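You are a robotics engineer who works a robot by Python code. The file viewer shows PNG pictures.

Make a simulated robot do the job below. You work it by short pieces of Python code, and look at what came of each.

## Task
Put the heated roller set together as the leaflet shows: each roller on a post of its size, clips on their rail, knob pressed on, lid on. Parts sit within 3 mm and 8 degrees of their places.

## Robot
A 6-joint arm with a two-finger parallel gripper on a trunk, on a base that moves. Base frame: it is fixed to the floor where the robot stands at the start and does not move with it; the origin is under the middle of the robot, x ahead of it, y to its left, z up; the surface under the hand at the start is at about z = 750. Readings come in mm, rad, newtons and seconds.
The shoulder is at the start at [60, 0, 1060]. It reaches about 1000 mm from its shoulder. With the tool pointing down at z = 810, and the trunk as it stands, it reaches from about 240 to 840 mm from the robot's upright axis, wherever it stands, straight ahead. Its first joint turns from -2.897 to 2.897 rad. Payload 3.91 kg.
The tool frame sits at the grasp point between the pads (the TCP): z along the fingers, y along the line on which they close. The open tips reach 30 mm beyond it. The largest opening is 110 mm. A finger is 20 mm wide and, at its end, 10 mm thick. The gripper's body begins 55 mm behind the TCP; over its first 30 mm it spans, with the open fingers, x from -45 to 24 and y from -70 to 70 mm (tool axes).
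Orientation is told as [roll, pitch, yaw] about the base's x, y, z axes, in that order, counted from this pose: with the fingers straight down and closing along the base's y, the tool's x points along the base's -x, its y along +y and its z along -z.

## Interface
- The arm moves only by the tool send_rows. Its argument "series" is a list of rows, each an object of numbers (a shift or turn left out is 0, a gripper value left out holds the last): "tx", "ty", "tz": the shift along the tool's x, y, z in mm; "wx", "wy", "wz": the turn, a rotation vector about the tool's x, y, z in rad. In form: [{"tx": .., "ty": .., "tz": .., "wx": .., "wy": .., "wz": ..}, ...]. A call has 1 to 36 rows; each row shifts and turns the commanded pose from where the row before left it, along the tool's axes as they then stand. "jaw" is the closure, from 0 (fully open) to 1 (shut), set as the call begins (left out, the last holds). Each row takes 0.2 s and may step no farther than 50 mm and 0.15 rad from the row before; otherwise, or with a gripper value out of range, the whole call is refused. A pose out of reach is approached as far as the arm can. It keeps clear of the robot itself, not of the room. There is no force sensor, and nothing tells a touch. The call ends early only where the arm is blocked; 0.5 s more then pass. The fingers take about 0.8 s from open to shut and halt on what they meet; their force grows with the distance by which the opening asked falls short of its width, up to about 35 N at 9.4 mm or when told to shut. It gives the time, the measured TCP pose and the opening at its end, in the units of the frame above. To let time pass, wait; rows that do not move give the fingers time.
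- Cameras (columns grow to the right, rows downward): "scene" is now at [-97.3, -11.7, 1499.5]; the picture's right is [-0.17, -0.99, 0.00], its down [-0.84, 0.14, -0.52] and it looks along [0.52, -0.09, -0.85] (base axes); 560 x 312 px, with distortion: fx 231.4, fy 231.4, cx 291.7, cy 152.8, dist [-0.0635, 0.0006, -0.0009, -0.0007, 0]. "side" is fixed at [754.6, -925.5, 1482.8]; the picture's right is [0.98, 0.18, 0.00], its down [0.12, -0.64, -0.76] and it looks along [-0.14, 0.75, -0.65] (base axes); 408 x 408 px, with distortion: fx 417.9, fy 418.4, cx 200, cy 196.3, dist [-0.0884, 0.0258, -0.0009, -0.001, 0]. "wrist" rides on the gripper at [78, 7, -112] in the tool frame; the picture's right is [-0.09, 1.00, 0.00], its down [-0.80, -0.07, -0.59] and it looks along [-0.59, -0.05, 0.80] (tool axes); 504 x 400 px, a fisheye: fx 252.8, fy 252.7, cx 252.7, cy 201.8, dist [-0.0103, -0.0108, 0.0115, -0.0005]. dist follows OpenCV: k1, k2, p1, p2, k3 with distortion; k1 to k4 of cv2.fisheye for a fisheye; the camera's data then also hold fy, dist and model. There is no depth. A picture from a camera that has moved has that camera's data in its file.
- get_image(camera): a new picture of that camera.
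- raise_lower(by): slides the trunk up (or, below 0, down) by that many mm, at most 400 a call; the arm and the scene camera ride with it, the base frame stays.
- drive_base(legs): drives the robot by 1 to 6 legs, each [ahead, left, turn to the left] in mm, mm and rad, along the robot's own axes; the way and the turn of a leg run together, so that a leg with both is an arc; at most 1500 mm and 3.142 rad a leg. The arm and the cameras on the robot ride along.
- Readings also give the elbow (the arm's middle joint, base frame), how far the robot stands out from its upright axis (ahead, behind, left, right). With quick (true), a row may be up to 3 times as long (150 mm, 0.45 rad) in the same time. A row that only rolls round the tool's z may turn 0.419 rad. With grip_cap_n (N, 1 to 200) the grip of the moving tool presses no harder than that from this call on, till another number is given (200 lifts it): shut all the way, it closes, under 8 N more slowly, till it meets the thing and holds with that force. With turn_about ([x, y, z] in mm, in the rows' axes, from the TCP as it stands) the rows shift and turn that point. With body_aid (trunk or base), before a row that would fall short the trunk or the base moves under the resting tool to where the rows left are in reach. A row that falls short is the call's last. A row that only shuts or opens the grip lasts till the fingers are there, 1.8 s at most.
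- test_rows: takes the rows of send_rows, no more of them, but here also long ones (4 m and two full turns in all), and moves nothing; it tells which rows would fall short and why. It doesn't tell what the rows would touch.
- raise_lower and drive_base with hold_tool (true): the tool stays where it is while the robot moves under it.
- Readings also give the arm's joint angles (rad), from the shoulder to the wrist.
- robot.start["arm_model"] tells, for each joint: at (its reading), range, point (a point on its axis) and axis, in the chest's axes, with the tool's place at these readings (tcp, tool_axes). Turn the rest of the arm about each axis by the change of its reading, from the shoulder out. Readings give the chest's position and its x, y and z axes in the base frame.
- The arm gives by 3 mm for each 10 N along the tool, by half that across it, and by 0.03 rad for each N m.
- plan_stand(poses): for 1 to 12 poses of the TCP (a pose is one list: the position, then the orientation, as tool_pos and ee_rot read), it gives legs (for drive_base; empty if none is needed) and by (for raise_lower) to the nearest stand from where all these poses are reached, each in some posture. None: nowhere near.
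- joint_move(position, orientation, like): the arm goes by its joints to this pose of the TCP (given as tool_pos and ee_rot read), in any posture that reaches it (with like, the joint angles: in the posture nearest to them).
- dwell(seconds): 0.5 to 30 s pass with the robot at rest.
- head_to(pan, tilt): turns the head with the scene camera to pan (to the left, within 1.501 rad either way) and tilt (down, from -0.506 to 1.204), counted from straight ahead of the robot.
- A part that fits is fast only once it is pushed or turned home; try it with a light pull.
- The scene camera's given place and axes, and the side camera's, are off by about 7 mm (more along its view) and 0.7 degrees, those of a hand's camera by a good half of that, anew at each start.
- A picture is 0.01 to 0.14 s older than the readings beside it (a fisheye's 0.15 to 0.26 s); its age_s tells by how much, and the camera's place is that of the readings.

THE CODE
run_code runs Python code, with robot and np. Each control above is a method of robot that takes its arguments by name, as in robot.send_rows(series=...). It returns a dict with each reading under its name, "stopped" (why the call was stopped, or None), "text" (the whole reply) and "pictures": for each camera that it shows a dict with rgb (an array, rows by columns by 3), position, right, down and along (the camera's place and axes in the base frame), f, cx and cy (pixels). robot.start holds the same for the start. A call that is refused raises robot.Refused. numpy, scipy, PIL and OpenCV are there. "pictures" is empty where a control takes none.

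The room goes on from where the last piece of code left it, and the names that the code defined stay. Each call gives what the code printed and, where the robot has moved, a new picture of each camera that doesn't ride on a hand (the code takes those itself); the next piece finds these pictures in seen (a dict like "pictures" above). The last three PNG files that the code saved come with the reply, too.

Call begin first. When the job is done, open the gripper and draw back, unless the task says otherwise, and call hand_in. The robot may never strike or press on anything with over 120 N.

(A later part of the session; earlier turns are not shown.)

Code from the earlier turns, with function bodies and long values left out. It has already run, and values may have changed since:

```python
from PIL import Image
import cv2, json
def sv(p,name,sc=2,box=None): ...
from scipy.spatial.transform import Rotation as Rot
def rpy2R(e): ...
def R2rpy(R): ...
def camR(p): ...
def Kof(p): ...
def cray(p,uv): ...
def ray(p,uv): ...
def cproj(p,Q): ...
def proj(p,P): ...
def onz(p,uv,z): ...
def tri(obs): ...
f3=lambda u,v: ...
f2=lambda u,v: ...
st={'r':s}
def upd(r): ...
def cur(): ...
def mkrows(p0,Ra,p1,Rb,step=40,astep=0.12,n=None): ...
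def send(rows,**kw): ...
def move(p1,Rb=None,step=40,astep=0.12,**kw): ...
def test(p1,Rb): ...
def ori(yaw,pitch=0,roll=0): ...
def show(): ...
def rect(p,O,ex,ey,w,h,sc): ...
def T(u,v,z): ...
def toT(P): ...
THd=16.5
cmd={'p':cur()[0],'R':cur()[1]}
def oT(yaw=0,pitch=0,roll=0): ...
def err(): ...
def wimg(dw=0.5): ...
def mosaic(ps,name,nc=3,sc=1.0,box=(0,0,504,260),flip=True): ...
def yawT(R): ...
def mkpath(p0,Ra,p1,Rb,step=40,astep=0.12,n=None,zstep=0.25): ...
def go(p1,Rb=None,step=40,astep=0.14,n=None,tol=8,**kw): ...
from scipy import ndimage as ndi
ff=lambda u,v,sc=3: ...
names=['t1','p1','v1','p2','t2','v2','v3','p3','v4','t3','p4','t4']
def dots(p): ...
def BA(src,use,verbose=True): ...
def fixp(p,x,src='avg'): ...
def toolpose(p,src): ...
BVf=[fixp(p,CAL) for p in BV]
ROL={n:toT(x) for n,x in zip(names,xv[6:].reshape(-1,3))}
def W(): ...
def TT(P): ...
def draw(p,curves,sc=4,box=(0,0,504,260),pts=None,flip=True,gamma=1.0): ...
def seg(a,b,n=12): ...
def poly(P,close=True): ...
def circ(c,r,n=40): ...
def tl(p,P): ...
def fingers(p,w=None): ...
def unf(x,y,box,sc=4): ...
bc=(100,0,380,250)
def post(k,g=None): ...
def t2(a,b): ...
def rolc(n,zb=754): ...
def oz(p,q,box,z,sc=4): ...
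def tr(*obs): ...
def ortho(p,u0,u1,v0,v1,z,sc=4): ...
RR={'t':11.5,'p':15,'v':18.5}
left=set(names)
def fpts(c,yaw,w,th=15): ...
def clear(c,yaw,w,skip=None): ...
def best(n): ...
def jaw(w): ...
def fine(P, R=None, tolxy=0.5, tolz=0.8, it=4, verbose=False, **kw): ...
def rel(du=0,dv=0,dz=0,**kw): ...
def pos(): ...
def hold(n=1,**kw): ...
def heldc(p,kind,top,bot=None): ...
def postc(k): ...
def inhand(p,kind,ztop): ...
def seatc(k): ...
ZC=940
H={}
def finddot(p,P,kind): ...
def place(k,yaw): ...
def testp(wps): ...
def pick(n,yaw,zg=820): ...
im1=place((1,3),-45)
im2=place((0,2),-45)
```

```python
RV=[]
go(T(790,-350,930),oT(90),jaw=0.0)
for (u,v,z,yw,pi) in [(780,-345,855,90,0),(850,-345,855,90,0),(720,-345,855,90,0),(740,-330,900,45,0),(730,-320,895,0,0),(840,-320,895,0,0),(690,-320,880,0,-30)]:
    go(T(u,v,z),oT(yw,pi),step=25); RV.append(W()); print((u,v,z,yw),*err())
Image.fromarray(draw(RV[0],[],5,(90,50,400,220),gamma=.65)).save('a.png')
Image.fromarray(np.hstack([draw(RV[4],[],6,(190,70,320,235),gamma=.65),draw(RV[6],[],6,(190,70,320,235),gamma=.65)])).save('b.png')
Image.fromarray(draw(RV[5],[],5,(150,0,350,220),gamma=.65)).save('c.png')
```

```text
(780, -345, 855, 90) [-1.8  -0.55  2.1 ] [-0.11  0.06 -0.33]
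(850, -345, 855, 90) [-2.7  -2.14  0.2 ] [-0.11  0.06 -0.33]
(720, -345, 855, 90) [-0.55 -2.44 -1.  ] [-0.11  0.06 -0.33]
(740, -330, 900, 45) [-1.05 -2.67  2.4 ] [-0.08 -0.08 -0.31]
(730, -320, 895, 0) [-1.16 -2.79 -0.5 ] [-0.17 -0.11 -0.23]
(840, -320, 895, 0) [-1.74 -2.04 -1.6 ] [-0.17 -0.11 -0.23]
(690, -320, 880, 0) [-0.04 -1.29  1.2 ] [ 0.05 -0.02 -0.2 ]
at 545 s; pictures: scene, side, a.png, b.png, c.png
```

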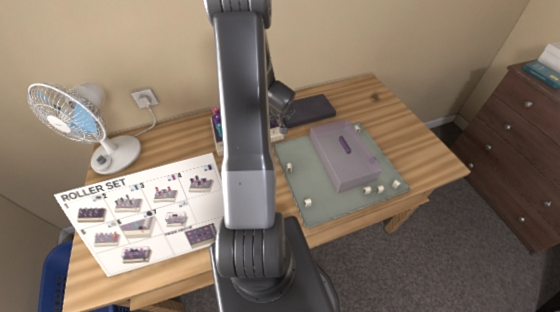

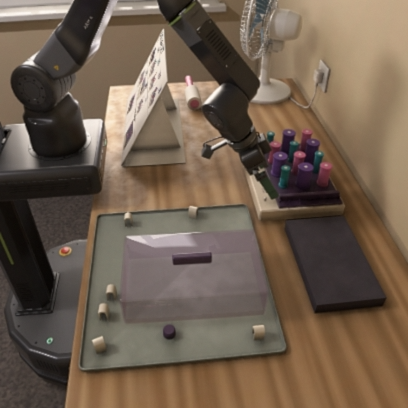

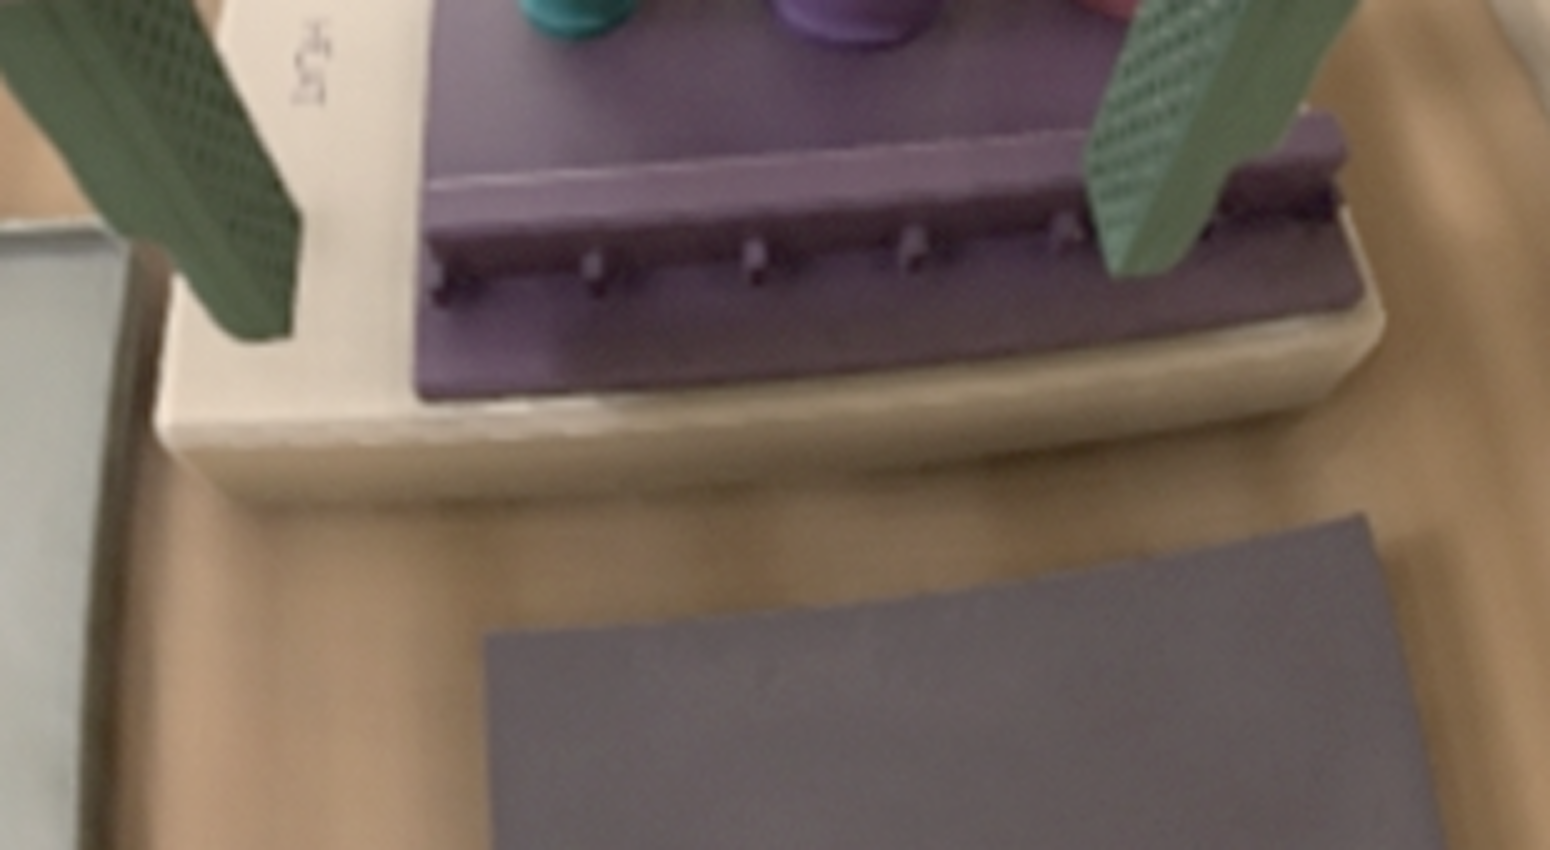

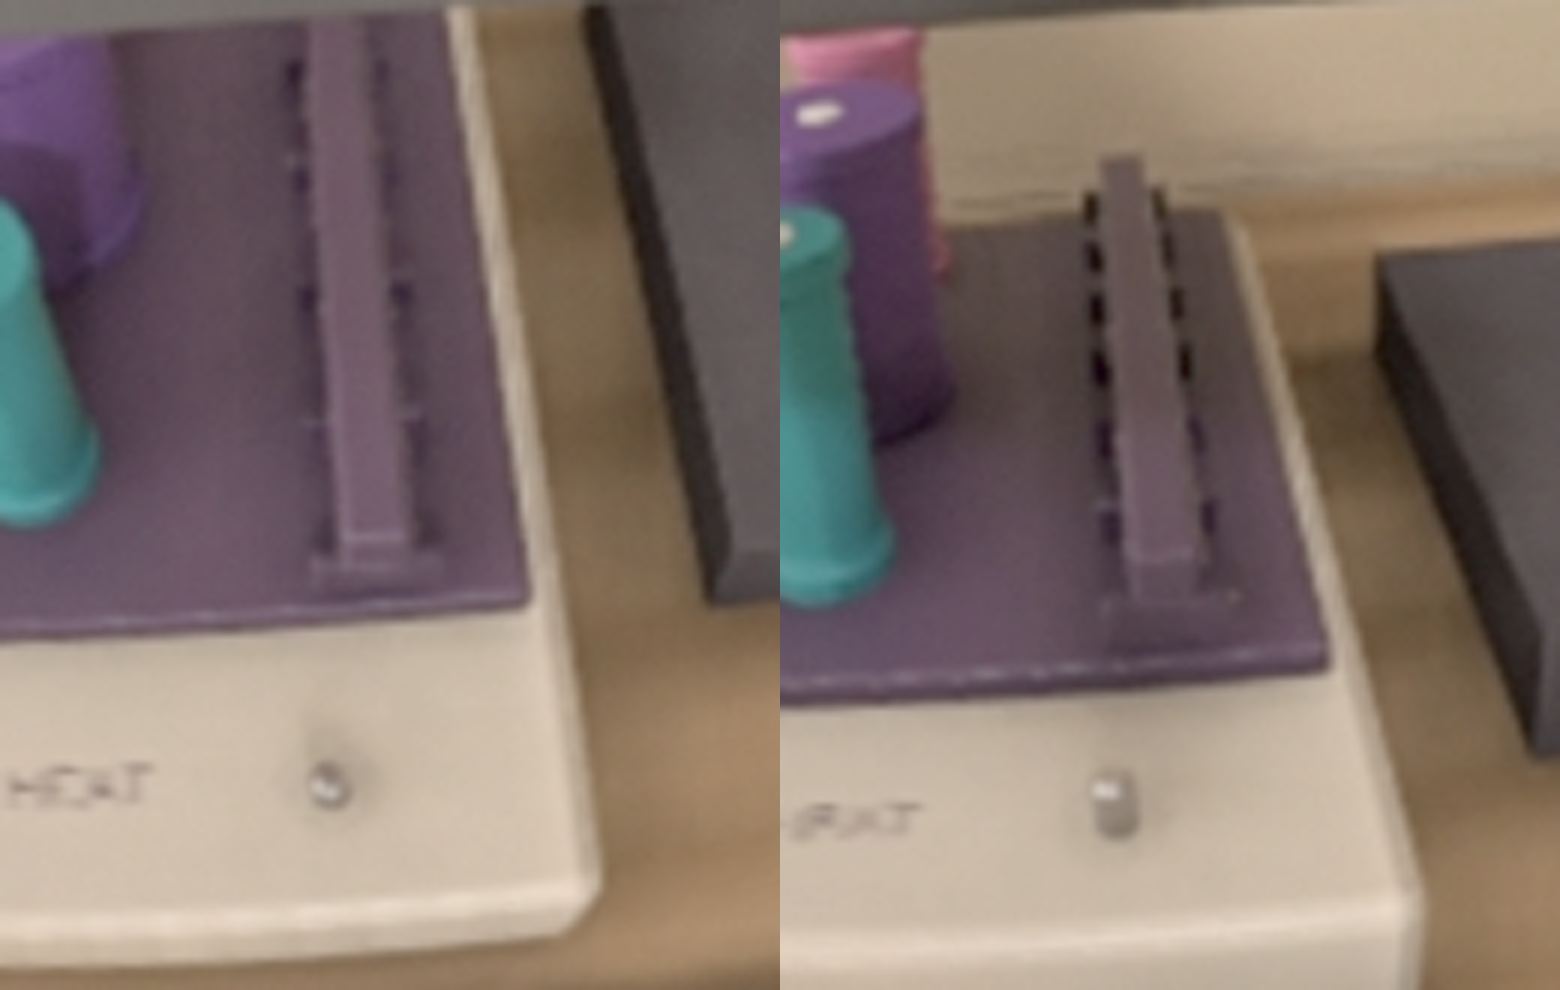

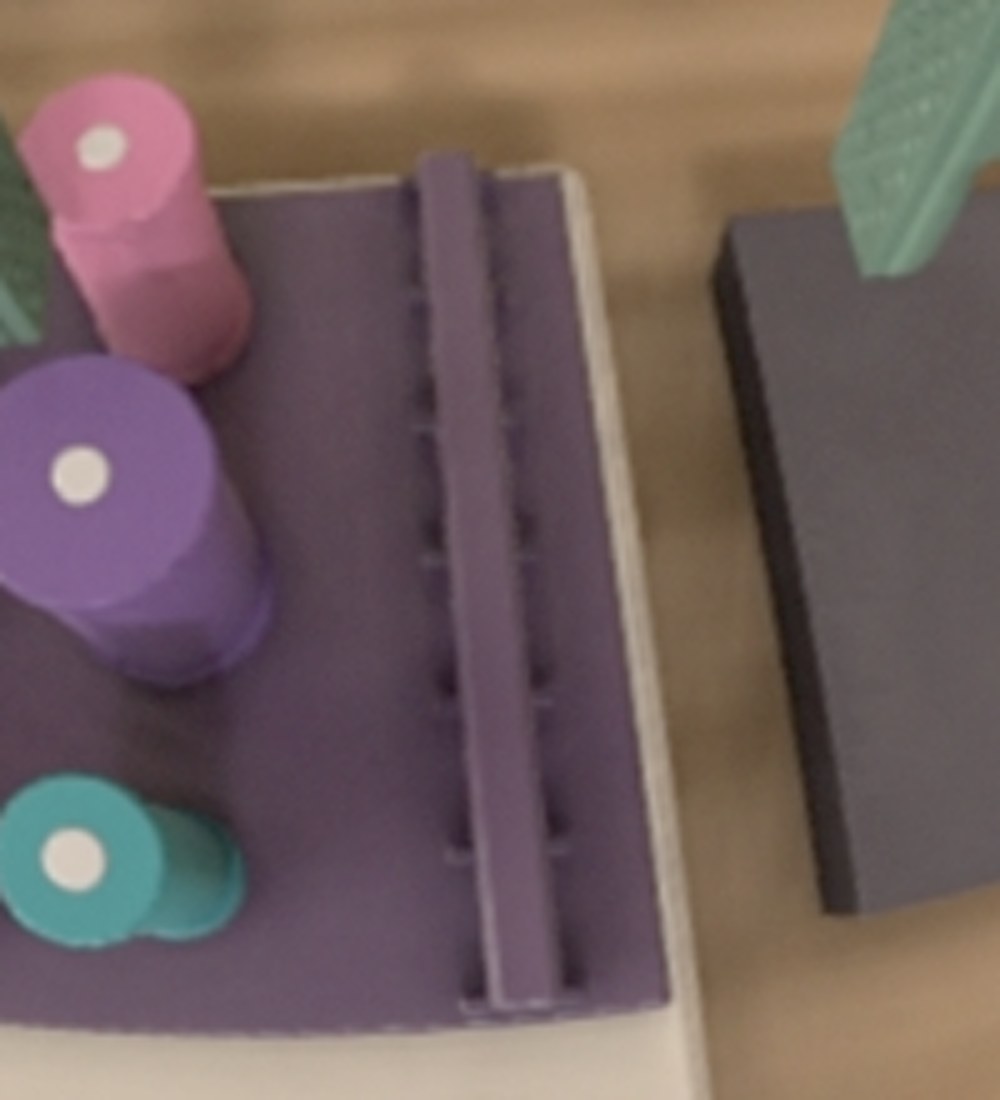

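```python
def ob(p,q,box,sc): return (p,unf(*q,box,sc))
A_=lambda q:ob(RV[0],q,(90,50,400,220),5); BL=lambda q:ob(RV[4],q,(190,70,320,235),6); BR=lambda q:ob(RV[6],q,(190,70,320,235),6); C_=lambda q:ob(RV[5],q,(150,0,350,220),5)
def tt(name,*o): X,r=tri(o); print(name,toT(X),np.ravel(r)); return toT(X)
tt('rail FL',A_((428,185)),BL((345,540)),BR((348,562)),C_((493,1005)))
tt('rail FR',A_((425,232)),BL((410,535)),BR((417,557)),C_((557,1000)))
tt('rail BL',A_((1335,113)),BR((322,158)),C_((422,155)))
tt('rail BR',A_((1345,155)),BR((361,156)),C_((472,152)))
for a,c in zip([(440,283),(594,270),(754,260),(912,248),(1066,232)],[(583,1000),(566,850),(552,701),(535,560),(515,428)]): tt('div',A_(a),C_(c))
tt('deck FR',A_((418,385)),BL((527,595)),BR((548,650)),C_((668,1000)))
tt('deck BR',A_((1362,295)),BR((445,212)),C_((562,175)))
tt('body FR',A_((163,425)),BL((595,890)),BR((632,895)))
tt('shaft top',BL((329,780)),BR((332,785)),(BVf[4],unf(765,93,bc)))
tt('shaft bot',BL((331,792)),BR((338,825)),(BVf[4],unf(762,105,bc)))
go(T(600,-320,900),oT(0))
CV=[]
for (u,v,z,yw,pi) in [(590,-318,825,0,0),(520,-318,825,0,0),(500,-318,815,0,-35),(517,-330,825,-90,0)]:
    go(T(u,v,z),oT(yw,pi),step=25); CV.append(W()); print((u,v,z,yw),*err())
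def crop(p,P,cv=[],r=35,sc=8,gamma=.9):
    q=np.round(proj(p,TT(P))[0]).astype(int); q=np.clip(q,r,[504-r,400-r]); box=(q[0]-r,q[1]-r,q[0]+r,q[1]+r)
    return draw(p,cv,sc,box,gamma=gamma),box
Image.fromarray(np.hstack([crop(p,[517,-318,768],r=33,sc=6)[0] for p in CV])).save('a.png')
```

```text
rail FL [ 736.53 -318.99  807.65] [-0.1  0.5  1.  -0.3 -0.6 -0.1 -1.   0.2]
rail FR [ 736.29 -328.61  808.06] [ 0.1 -0.1  1.  -0.3  0.   0.2 -1.   0.2]
rail BL [ 892.46 -320.64  808.56] [ 0.4  0.6  0.1 -0.4 -0.8  0.7]
rail BR [ 891.13 -329.99  809.11] [-0.1  0.6  0.1 -0.3 -0.5  0. ]
div [ 735.74 -332.22  797.66] [ 1.2 -0.2  0.4  1.1]
div [ 761.54 -332.39  798.85] [ 0.7 -0.2  0.2  0.7]
div [ 787.3  -333.03  799.08] [ 0.5 -0.1  0.1  0.5]
div [ 813.01 -333.08  798.21] [ 0.6 -0.2  0.1  0.6]
div [ 839.42 -332.44  796.74] [ 1.2 -0.4  0.1  1.2]
deck FR [ 731.89 -347.22  790.97] [ 0.1 -0.3  0.5  0.1  0.3 -0.  -0.7  0. ]
deck BR [ 895.47 -349.38  791.33] [-0.1  0.   0.4 -0.1 -0.6  0. ]
body FR [ 684.78 -351.34  786.59] [ 0.7 -0.5  1.   0.7 -0.4 -0.2]
shaft top [ 703.98 -313.82  793.73] [ 0.7  0.1 -0.3 -0.5  0.2  0.4]
shaft bot [ 703.42 -314.14  786.98] [ 0.4 -0.3 -0.3  0.2  0.1  0. ]
(590, -318, 825, 0) [-0.91 -0.53  0.4 ] [-0.17 -0.23  0.  ]
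(520, -318, 825, 0) [-1.4   0.22 -0.2 ] [-0.17 -0.23  0.  ]
(500, -318, 815, 0) [-2.52 -1.03  0.1 ] [ 0.14 -0.07 -0.13]
Traceback (most recent call last):
  File "code33", line 18, in <module>
    go(T(u,v,z),oT(yw,pi),step=25); CV.append(W()); print((u,v,z,yw),*err())
    ~~^^^^^^^^^^^^^^^^^^^^^^^^^^^^
  File "code9", line 22, in go
    cmd['p'],cmd['R']=cur(); raise RuntimeError('stopped '+r['text'])
                             ^^^^^^^^^^^^^^^^^^^^^^^^^^^^^^^^^^^^^^^^
RuntimeError: stopped time: 552.9
tool_pos: [575.6, -166.7, 819.0]
ee_rot: [0.003, -0.386, -0.297]
opening: 109.9
joint angles: [0.733, 0.869, 0.0, 2.089, 2.873, 0.208, -3.011]
elbow: [475.4, -201.3, 1376.6]
out of reach, approached as far as the arm can: row 6 (row 6: joint 4, 6 at its end (1 is at the shoulder); short by 2.0 mm and 0.122 rad)
joints allow a turn about the tool's z of: [5.934, 0.0]
trunk travel left (down, up): [-475.0, 65.0]
robot x, y, heading: [148.8, -92.8, 0.295]
stands out: [439.0, 280.0, 280.0, 280.0]
chest position: [151.0, -92.6, 1059.1]
chest axes: [[0.9574, 0.2887, -0.0007], [-0.2887, 0.9574, 0.001], [0.0009, -0.0007, 1.0]]
head pan, tilt: [-0.351, 0.902]
at 553 s; pictures: scene, side
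```

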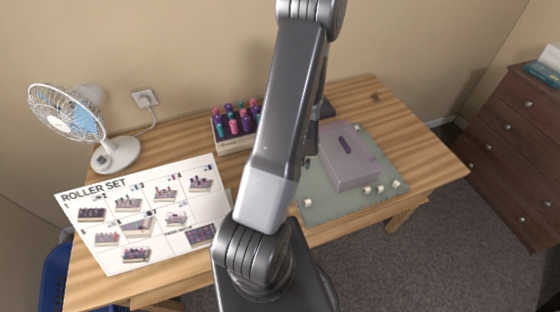

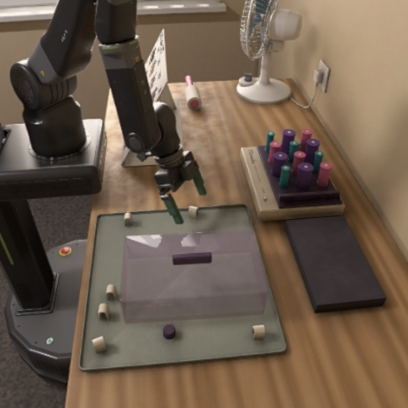

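```python
print(np.degrees(R2rpy(cmd['R'])),toT(cmd['p']))
w1=(T(500,-318,830),oT(0,-35)); w2=(T(500,-318,980),oT(0,-60)); 
print(testp([w1])); print(testp([w1,w2])); print(testp([w1,(T(500,-318,980),oT(0,-35))]))
Image.fromarray(np.hstack([crop(p,[517,-318,768],r=33,sc=8)[0] for p in CV])).save('a.png')
```

```text
[  0.17 -22.12 -17.02] [ 504.55 -323.31  819.  ]
every row is in reach
every row is in reach
every row is in reach
Traceback (most recent call last):
  File "code34", line 5, in <module>
    Image.fromarray(np.hstack([crop(p,[517,-318,768],r=33,sc=8)[0] for p in CV])).save('a.png')
                               ^^^^
NameError: name 'crop' is not defined
at 553 s; pictures: scene, side
```

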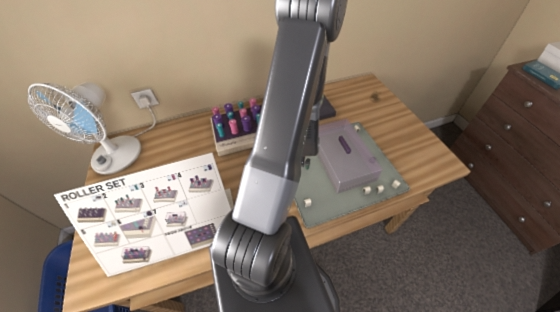

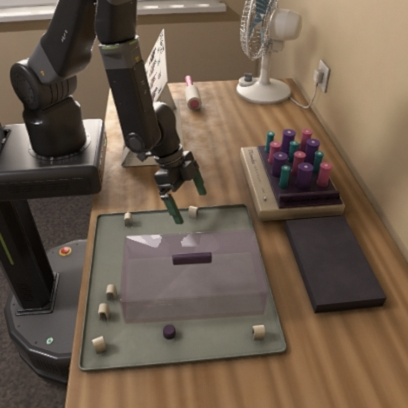

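```python
go(*w1,step=20,astep=.07); show()
go(T(500,-318,960),oT(0,-35),step=15); show()
go(T(520,-318,960),oT(0,0),astep=.08); show()
def crop(p,P,cv=[],r=35,sc=8,gamma=.9):
    q=np.round(proj(p,TT(P))[0]).astype(int); q=np.clip(q,r,[504-r,400-r]); box=(q[0]-r,q[1]-r,q[0]+r,q[1]+r)
    return draw(p,cv,sc,box,gamma=gamma),box
go(T(517,-330,900),oT(-90)); go(T(517,-330,825),step=20); CV.append(W()); show()
cs=[crop(p,[517,-318,768],r=35,sc=8) for p in CV]; print([c[1] for c in cs])
Image.fromarray(np.vstack([np.hstack([c[0] for c in cs[:2]]),np.hstack([c[0] for c in cs[2:]])])).save('a.png')
```

```text
t 555.1 pos [569.7, -163.5, 829.3] rpy [ -0.11 -35.07  16.62] open 109.9 q [0.84, 0.874, 0.0, 2.03, 1.981, 0.48, -2.763]
t 558.0 pos [570.5, -163.7, 959.7] rpy [ -0.06 -34.84  16.67] open 109.9 q [0.637, 0.414, 0.0, 2.03, 1.1, 0.386, -1.609]
t 560.1 pos [588.3, -159.0, 959.7] rpy [ 0.    0.23 16.44] open 109.9 q [0.34, 0.52, 0.0, 1.85, -0.002, 0.773, -0.332]
t 564.7 pos [589.6, -169.0, 824.0] rpy [ -0.11   0.23 -73.57] open 109.9 q [0.372, 0.855, 0.0, 1.878, 0.007, 0.412, 1.197]
[(np.int64(215), np.int64(22), np.int64(285), np.int64(92)), (np.int64(223), np.int64(115), np.int64(293), np.int64(185)), (np.int64(224), np.int64(108), np.int64(294), np.int64(178)), (np.int64(222), np.int64(104), np.int64(292), np.int64(174))]
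at 565 s; pictures: scene, side, a.png
```

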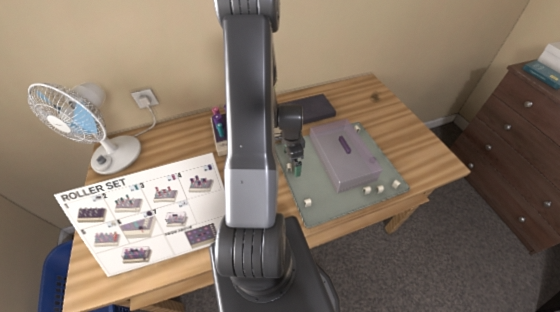

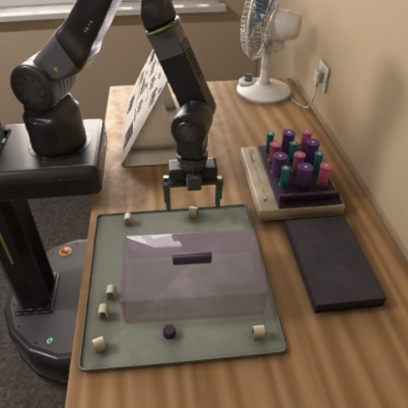

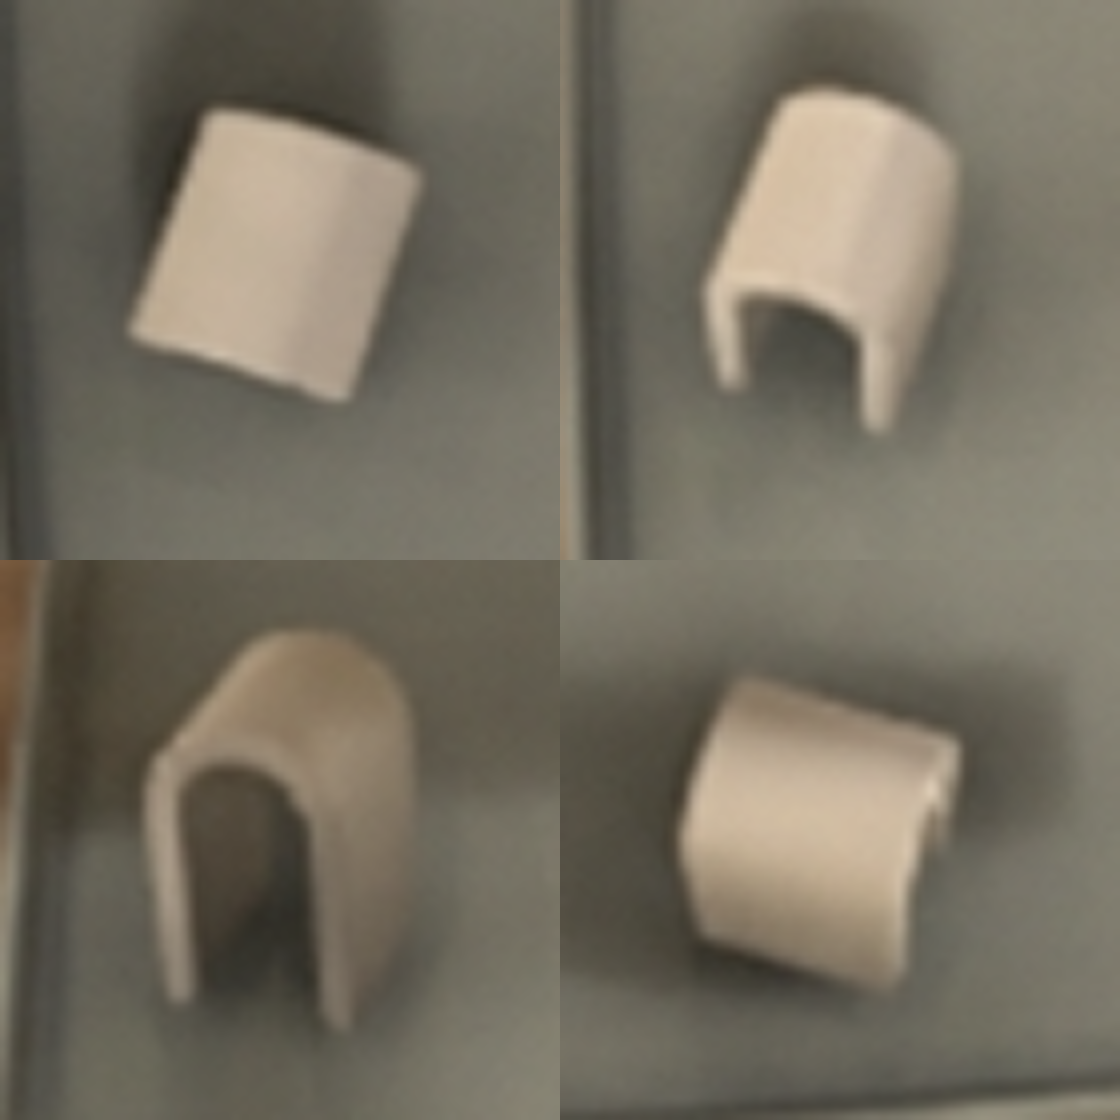

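```python
from scipy.optimize import minimize
def clipprof(Wd,Ht,t,n=8):
    a=np.linspace(0,np.pi,n+1); r=Wd/2
    o=np.vstack([[r,0],np.c_[r*np.cos(a),Ht-r+r*np.sin(a)],[-r,0]]); r2=r-t
    i=np.vstack([[r2,0],np.c_[r2*np.cos(a),Ht-r+r2*np.sin(a)],[-r2,0]])
    return o,i
def clipM(u,v,yaw,z0):
    return TT([u,v,z0])[0],Rot.from_euler('z',yaw+THd,degrees=True).as_matrix()
def clipmask(p,O,M,dim,box,ss=4):
    Wd,L,Ht,t=dim; o,i=clipprof(Wd,Ht,t); n=len(o)
    P=np.vstack([np.c_[np.full(n,x),pr] for x in (-L/2,L/2) for pr in (o,i)])
    q=((proj(p,O+P@M.T)-box[:2]+.5)*ss-.5).reshape(4,n,2)
    im=np.zeros(((box[3]-box[1])*ss,(box[2]-box[0])*ss),np.uint8)
    for j in range(n-1):
        h=cv2.convexHull(np.round(q[:,j:j+2].reshape(-1,2)*16).astype(np.int32)); cv2.fillConvexPoly(im,h,255,cv2.LINE_8,4)
    return cv2.GaussianBlur(cv2.resize(im,None,fx=1/ss,fy=1/ss,interpolation=cv2.INTER_AREA).astype(np.float32)/255,(0,0),0.9)
def clipcv(O,M,dim,col=(0,255,0)):
    Wd,L,Ht,t=dim; o,i=clipprof(Wd,Ht,t); out=[]
    for x in (-L/2,L/2):
        pr=np.vstack([o,i[::-1],o[:1]]); out.append((O+np.c_[np.full(len(pr),x),pr]@M.T,col))
    for y,z in (o[0],o[-1],o[len(o)//2]): out.append((O+np.array([[-L/2,y,z],[L/2,y,z]])@M.T,col))
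    return out
def feat(p,box):
    a=p['rgb'][box[1]:box[3],box[0]:box[2]].astype(np.float32); a=cv2.GaussianBlur(a,(0,0),0.5)
    return (a[...,0]-a[...,1])/a.sum(2)
def boxat(p,P,r):
    q=np.round(proj(p,P)[0]).astype(int); q=np.clip(q,r,[504-r,400-r]); return (int(q[0]-r),int(q[1]-r),int(q[0]+r),int(q[1]+r))
def cfeat(p,box):
    a=p['rgb'][box[1]:box[3],box[0]:box[2]].astype(np.float32); a=cv2.GaussianBlur(a,(0,0),0.5)
    f=(a[...,0]-a[...,1])/a.sum(2); bg=np.median(f)
    fg=np.percentile(f,95); return np.clip((f-bg)/(fg-bg)*1.5-.25,0,1)
DIM=np.array([18,20,30,2.7])
bx=[boxat(p,TT([517,-318,768]),27) for p in CV]; FS=[cfeat(p,b) for p,b in zip(CV,bx)]
def res(x):
    O,M=clipM(x[0],x[1],x[2],754); out=[]
    for j,(p,b,F) in enumerate(zip(CV,bx,FS)):
        out.append((clipmask(p,O+T(*x[7+2*j:9+2*j],0),M,x[3:7],b,8)-F).ravel())
    return np.r_[np.concatenate(out),x[7:]*1.5]
def lsq(res,x0,h,it=10):
    x=np.array(x0,float); h=np.array(h,float)
    for i in range(it):
        r=res(x); J=np.array([(res(x+np.eye(len(x))[k]*h[k])-res(x-np.eye(len(x))[k]*h[k]))/(2*h[k]) for k in range(len(x))]).T
        d=np.linalg.lstsq(J,-r,rcond=None)[0]; d/=max(1,np.abs(d/h).max()/8); x+=d
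        if np.abs(d/h).max()<.08: break
    return x,float((res(x)**2).sum())
x,c=lsq(res,[517,-318,-22,*DIM]+[0]*8,[.3,.3,1.5,.3,.3,.3,.3]+[.3]*8); print(x,c)
O,M=clipM(*x[:3],754)
Image.fromarray(np.vstack([np.hstack([draw(p,clipcv(O+T(*x[7+2*j:9+2*j],0),M,x[3:7]),7,b) for j,(p,b) in enumerate(zip(CV,bx))]),np.hstack([np.repeat(cv2.resize((F[::-1,::-1]*255).astype(np.uint8),None,fx=7,fy=7)[...,None],3,2) for F in FS])])).save('a.png')
```

```text
[ 520.   -318.73  -18.57   19.21   21.3    27.74    2.59   -0.98    0.55   -0.25    0.75    2.24   -0.29   -1.01   -1.01] 381.78981837968814
at 565 s; pictures: a.png
```

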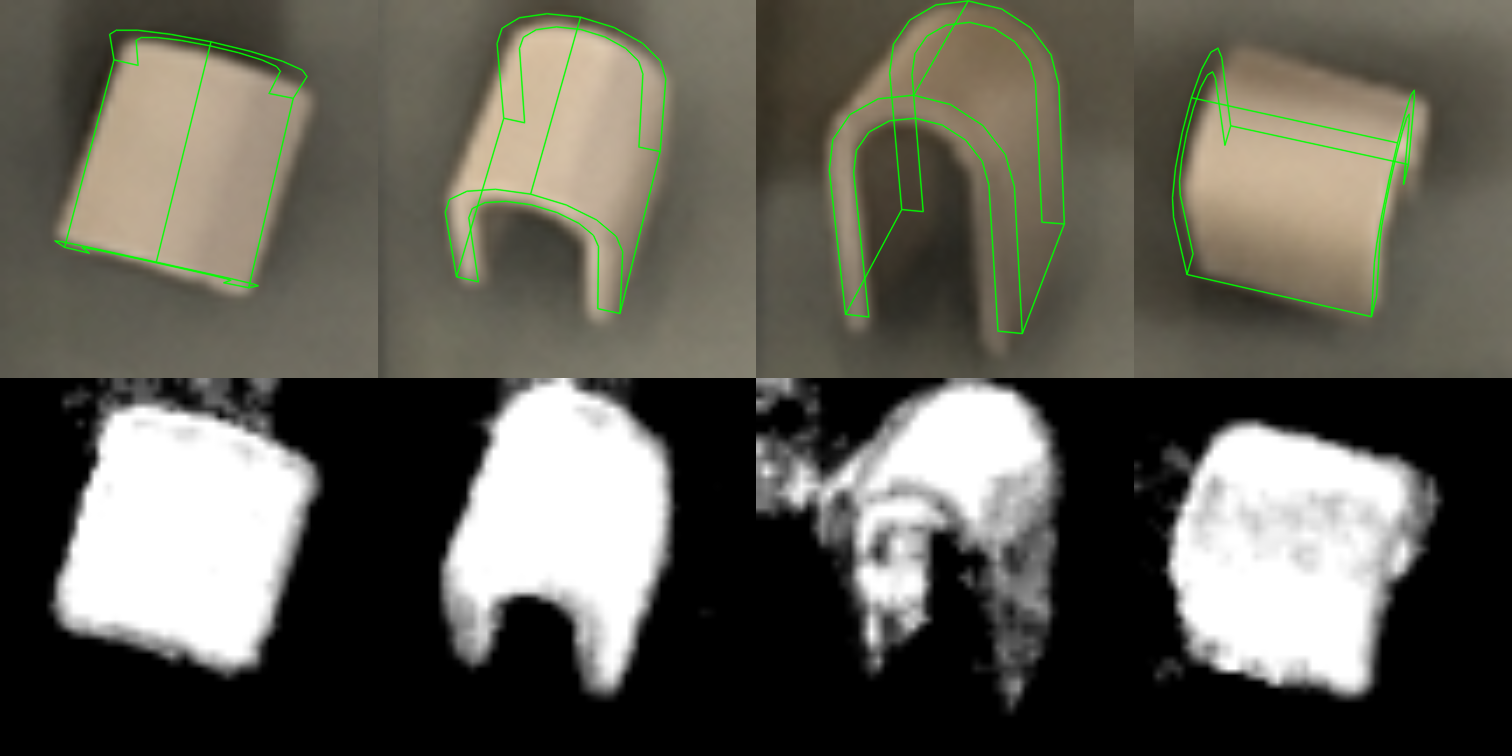

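```python
B_=[(215,22,285,92),(223,115,293,185),(224,108,294,178),(222,104,292,174)]
o_=lambda j,q:ob(CV[j],q,B_[j],8)
a=tt('leg FL',o_(1,(173,390)),o_(2,(180,442))); b=tt('leg FR',o_(1,(318,434)),o_(2,(340,472))); print(np.linalg.norm(a-b))
tt('apex F',o_(1,(235,275)),o_(2,(232,180)));tt('apex B',o_(1,(290,92)),o_(2,(310,70)))
for z in (770,774):
    Q=np.array([oz(CV[0],q,B_[0],z,8) for q in [(207,112),(424,173),(345,403),(128,335)]]); d=np.roll(Q,-1,0)-Q
    print(Q.mean(0),np.linalg.norm(d,axis=1),np.degrees(np.arctan2(d[:,1],d[:,0])))
print([oz(CV[3],q,B_[3],754,8) for q in [(140,378),(335,430)]])
```

```text
leg FL [ 511.24 -307.61  754.52] [-0.2  0.   0.3 -0. ]
leg FR [ 505.54 -321.64  753.85] [-0.3  0.   0.3 -0. ]
15.162416327290638
apex F [ 510.6  -314.49  781.93] [-0.1  0.   0.1 -0. ]
apex B [ 528.06 -321.66  783.2 ] [-1.2  0.1  1.2 -0.1]
[ 518.28 -318.47  770.  ] [19.02 21.25 18.65 20.82] [-112.52  155.92   66.18  -23.07]
[ 517.97 -318.38  774.  ] [18.58 20.77 18.22 20.35] [-112.52  155.92   66.18  -23.07]
[array([ 530.58, -313.82,  754.  ]), array([ 511.98, -306.76,  754.  ])]
at 565 s; pictures: none, as the robot has not moved
```

```python
CL={1:[518.1,-318.4,-23.],2:[352,-328,-90],3:[324,-550,-90],4:[311,-596,-90],5:[306,-670,0],6:[614,-674.5,0],'k':[441,-651,0]}
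DIM=np.array([18,20,28,2.7])
go(T(517,-330,890),jaw=jaw(28))
TV={}
for k in (2,3,4,5,'k',6):
    u,v,y=CL[k]; a=np.radians(y); go(T(u+83*np.cos(a)+4*np.sin(a),v+83*np.sin(a)-4*np.cos(a),875),oT(y)); TV[k]=W(); print(k,toT(TV[k]['position']),st['r']['joint angles'])
TV[1]=CV[0]
def toprect(p,c,z=773,r=22,sc=8):
    a=ortho(p,c[0]-r,c[0]+r,c[1]-r,c[1]+r,z,sc); g=cv2.GaussianBlur(a[...,0].astype(np.float32),(0,0),2)
    fg=np.median(g[int((r-5)*sc):int((r+5)*sc),int((r-5)*sc):int((r+5)*sc)]); bg=np.median(np.r_[g[0],g[-1],g[:,0],g[:,-1]])
    m=(g>bg*.62+fg*.38) if fg>bg else (g<(fg+bg)/2)
    lab,n=ndi.label(m); m=(lab==lab[int(r*sc),int(r*sc)]).astype(np.uint8)
    cn=max(cv2.findContours(m,cv2.RETR_EXTERNAL,cv2.CHAIN_APPROX_NONE)[0],key=len); rc=cv2.minAreaRect(cn); Q=cv2.boxPoints(rc)
    cv2.polylines(a,[np.round(Q).astype(np.int32)],True,(0,255,0),1)
    Q=np.c_[c[0]+r-Q[:,1]/sc,c[1]+r-Q[:,0]/sc]; d=np.roll(Q,-1,0)-Q
    return a,Q.mean(0),np.linalg.norm(d,axis=1)[:2],(np.degrees(np.arctan2(d[:,1],d[:,0]))[:2]+135)%180-135
ims=[]
for k in (1,2,3,4,5,6,'k'):
    a,c,l,an=toprect(TV[k],CL[k],773 if k!='k' else 768); print(k,c,l,an); ims.append(a)
ims.append(ims[0]*0)
Image.fromarray(np.vstack([np.hstack(ims[:4]),np.hstack(ims[4:])])).save('a.png')
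```

```text
2 [ 351.59 -326.18  994.57] [0.827, 0.66, 0.0, 2.075, 0.0, 0.41, 0.75]
3 [ 323.21 -549.2   992.17] [1.173, 0.881, 0.0, 1.485, -0.003, 0.777, 0.407]
4 [ 310.07 -594.9   993.96] [1.227, 0.942, 0.0, 1.34, -0.003, 0.859, 0.353]
5 [ 305.88 -669.68  994.24] [1.091, 0.972, 0.0, 1.269, 0.0, 0.897, -1.087]
k [ 440.04 -651.9   994.84] [0.888, 1.049, 0.0, 1.089, 0.0, 1.0, -0.885]
6 [ 613.33 -674.87  996.47] [0.731, 1.344, 0.0, 0.429, 0.0, 1.365, -0.726]
1 [ 518.51 -318.58] [21.86 18.27] [ -23.48 -113.48]
2 [ 353.73 -329.21] [16.62 21.47] [ -1.22 -91.22]
3 [ 323.09 -551.02] [15.2  21.47] [ -5.71 -95.71]
4 [ 310.1  -597.31] [15.28 21.56] [ -3.37 -93.37]
5 [ 307.75 -668.61] [15.97 21.14] [-69.61  20.39]
6 [ 611.44 -674.5 ] [21.12 17.5 ] [  0. -90.]
k [ 445.45 -653.67] [34.98 30.37] [ -33.69 -123.69]
at 579 s; pictures: scene, side, a.png
```

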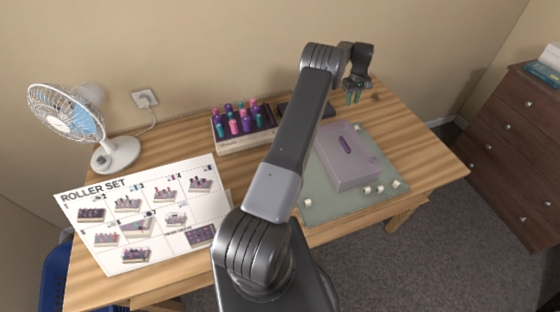

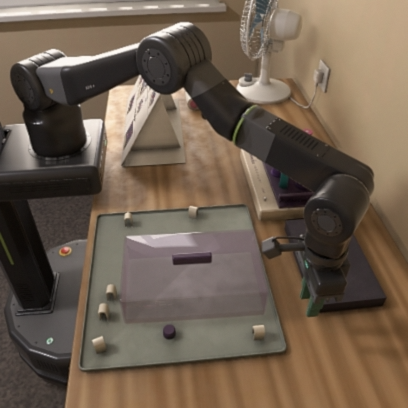

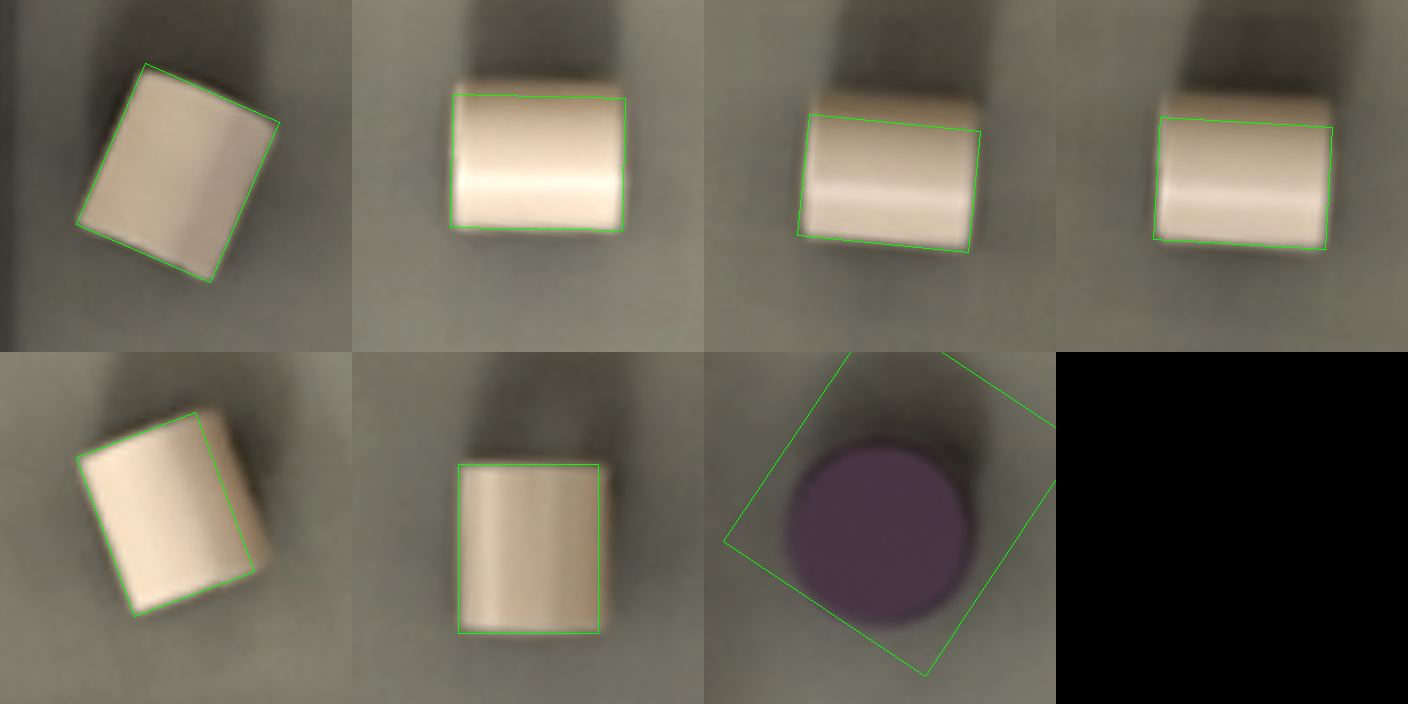

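```python
CL={1:[518.3,-318.5,-23.3],2:[354.6,-329.2,-91.2],3:[324.6,-551.2,-95.7],4:[311.7,-597.4,-93.4],5:[308.2,-669.8,20.4],6:[611.4,-675.1,0],'k':[440.7,-651.5,0]}
DIM=np.array([18.3,20.6,28,2.7])
def heldclip(p,off=(0,0,39),col=(0,255,0)):
    return clipcv(tl(p,off)[0],p['Rt']@np.diag([1,-1,-1.]),DIM,col)
HB=(218,105,298,195)
def capproach(k,w=28):
    u,v,y=CL[k]
    go(np.r_[cmd['p'][:2],max(cmd['p'][2],910)]); go(T(u,v,910),oT(y),jaw=jaw(w))
    fine([u,v,865],tolxy=1.5,tolz=3,it=2,step=20)
    e=fine([u,v,820],tolxy=1.0,tolz=3,it=2,step=10); p0=W()
    return p0
def cgrasp(k):
    u,v,y=CL[k]
    e=fine([u,v,793.5],tolxy=0.8,tolz=1.0,it=3,step=7); p1=W(); print(' at grasp',e,toT(p1['t'])-[u,v,754],st['r']['joint angles'])
    hold(1,jaw=1.0,grip_cap_n=14); hold(3); p2=W(); zb=toT(p2['t'])[2]-754; print(' closed',toT(p2['t'])-[u,v,754],st['r']['opening'])
    rel(dz=80,step=10); go(T(u,v,910)); p3=W(); print(' open',st['r']['opening'])
    H.update(zb=zb,p=p3,pg=p2)
    return np.hstack([draw(p1,clipcv(*clipM(u,v,y,754),DIM),6,HB),draw(p2,heldclip(p2,(0,0,zb)),6,HB),draw(p3,heldclip(p3,(0,0,zb)),6,HB)])
p0=capproach(1); im=cgrasp(1); Image.fromarray(im).save('a.png')
```

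```text
at grasp [-0.64 -0.35  0.6 ] [-0.71  0.01 39.58] [0.342, 0.934, 0.0, 1.885, -0.002, 0.321, 0.075]
 closed [-0.53 -0.16 39.46] 17.3
 open 17.3
at 596 s; pictures: scene, side, a.png
```

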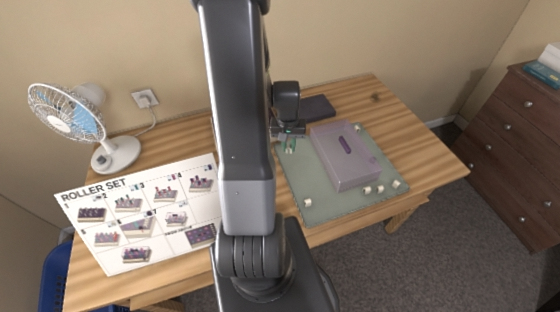

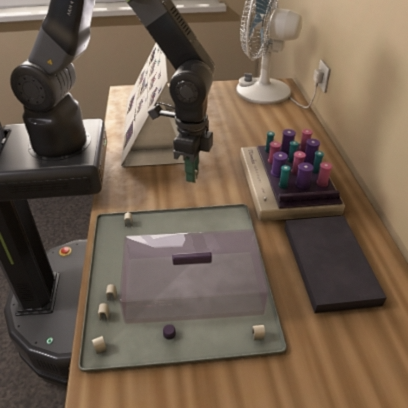

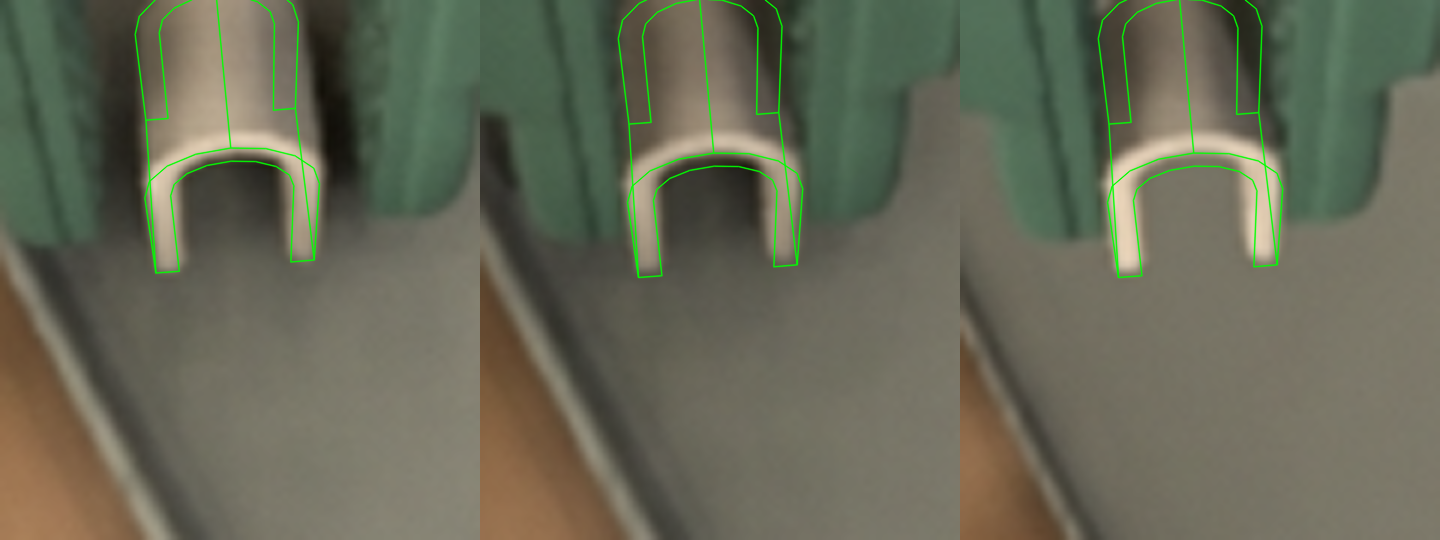

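```python
DIM=np.array([18.3,20,30.5,2.7])
RA=np.radians(-0.5)
def rail(s,dv=0,z=808.5): return np.array([814.2+s*np.cos(RA)-dv*np.sin(RA),-324.55+s*np.sin(RA)+dv*np.cos(RA),z])
def railcv(col=(255,0,0)):
    out=[(TT(poly([rail(-78,5),rail(78,5),rail(78,-5),rail(-78,-5)])),col)]
    for j in range(7):
        for sg in (1,-1): out.append((TT(seg(rail(-78+26*j,sg*6,798.5),rail(-78+26*j,sg*9.5,798.5),3)),col))
    return out
slot=lambda j:(j-2.5)*26
j=5; R=oT(-0.5); zb=H['zb']; hc=np.array([-0.3,0.35,zb])
tgt=rail(slot(j))-toT(R@(hc*[1,1,0]))
go(T(tgt[0],tgt[1],910),R)
e=fine([tgt[0],tgt[1],808.5+zb+6],step=12,tolxy=.6,tolz=1.5); p=W(); print(e,toT(p['t'])-tgt)
a=draw(p,railcv()+heldclip(p,hc),5,(150,0,350,210),gamma=.7)
o=rect(p,TT(rail(80,20))[0],TT(rail(0,-1)-rail(0))[0],TT(rail(-1)-rail(0))[0],40,175,6)
o=(255*(o/255.)**.7).astype(np.uint8); o[::12,90]=o[::12,150]=(0,255,0)
Image.fromarray(np.hstack([a,o])).save('a.png')
```

```text
[-0.52 -0.22 -0.96] [-0.19 -0.33 44.4 ]
at 601 s; pictures: scene, side, a.png
```

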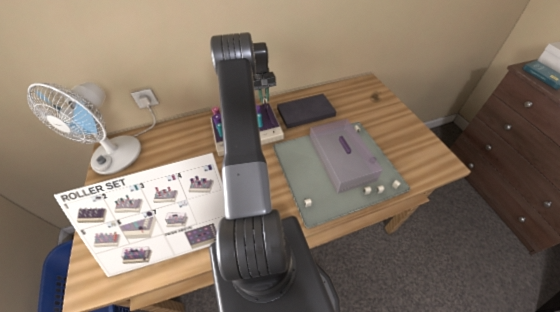

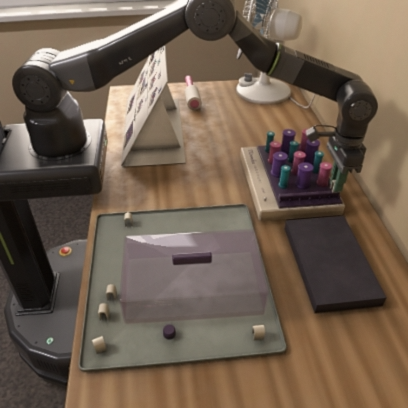

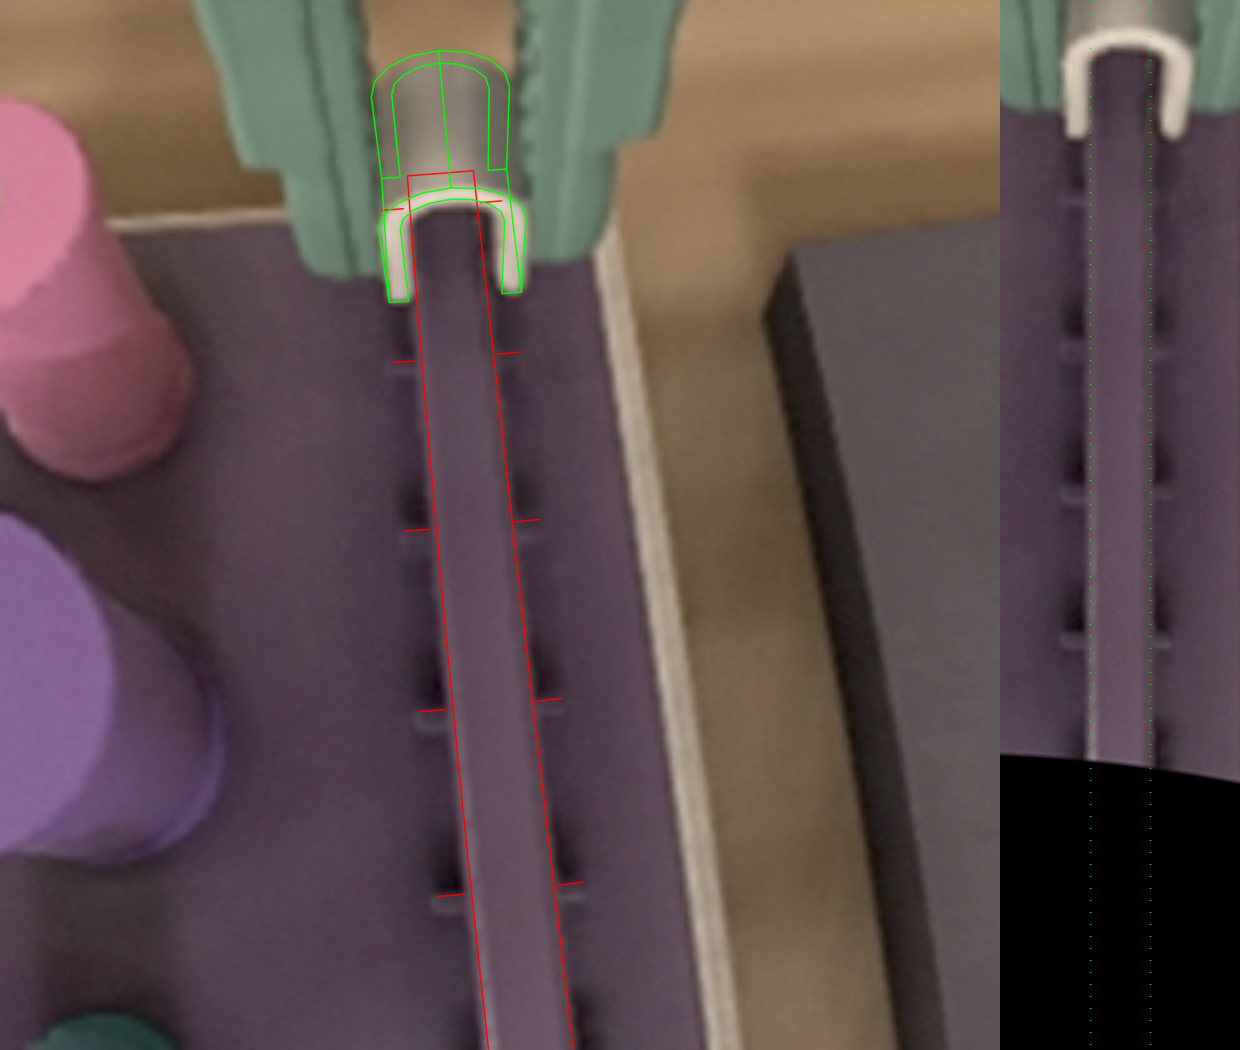

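```python
RO=np.array([-1.0,0.4,0])
def rail(s,dv=0,z=808.5): return np.array([814.2+s*np.cos(RA)-dv*np.sin(RA),-324.55+s*np.sin(RA)+dv*np.cos(RA),z])+RO
tgt=rail(slot(j))-toT(R@(hc*[1,1,0])); zs=791.7+zb
rel(-0.9,0.8,-3); ps=[]
for dz in (0,-5,-6,-7):
    if dz: rel(dz=dz,step=2)
    p=W(); e=err()[0]; ps.append(p); print(toT(p['t'])-[tgt[0],tgt[1],zs],e)
    if e[2]>3.5: break
Image.fromarray(np.hstack([draw(p,railcv(),5,(220,70,300,195),gamma=.7) for p in ps])).save('a.png')
```

```text
[ 1.21 -0.9  19.76] [ 0.72 -1.64 -0.26]
[-0.44  0.4  12.91] [-0.85 -0.24 -1.86]
[0.88 0.67 8.11] [ 0.4   0.12 -0.76]
[-0.55  0.64  0.94] [-0.53  0.5  -0.86]
at 607 s; pictures: scene, side, a.png
```

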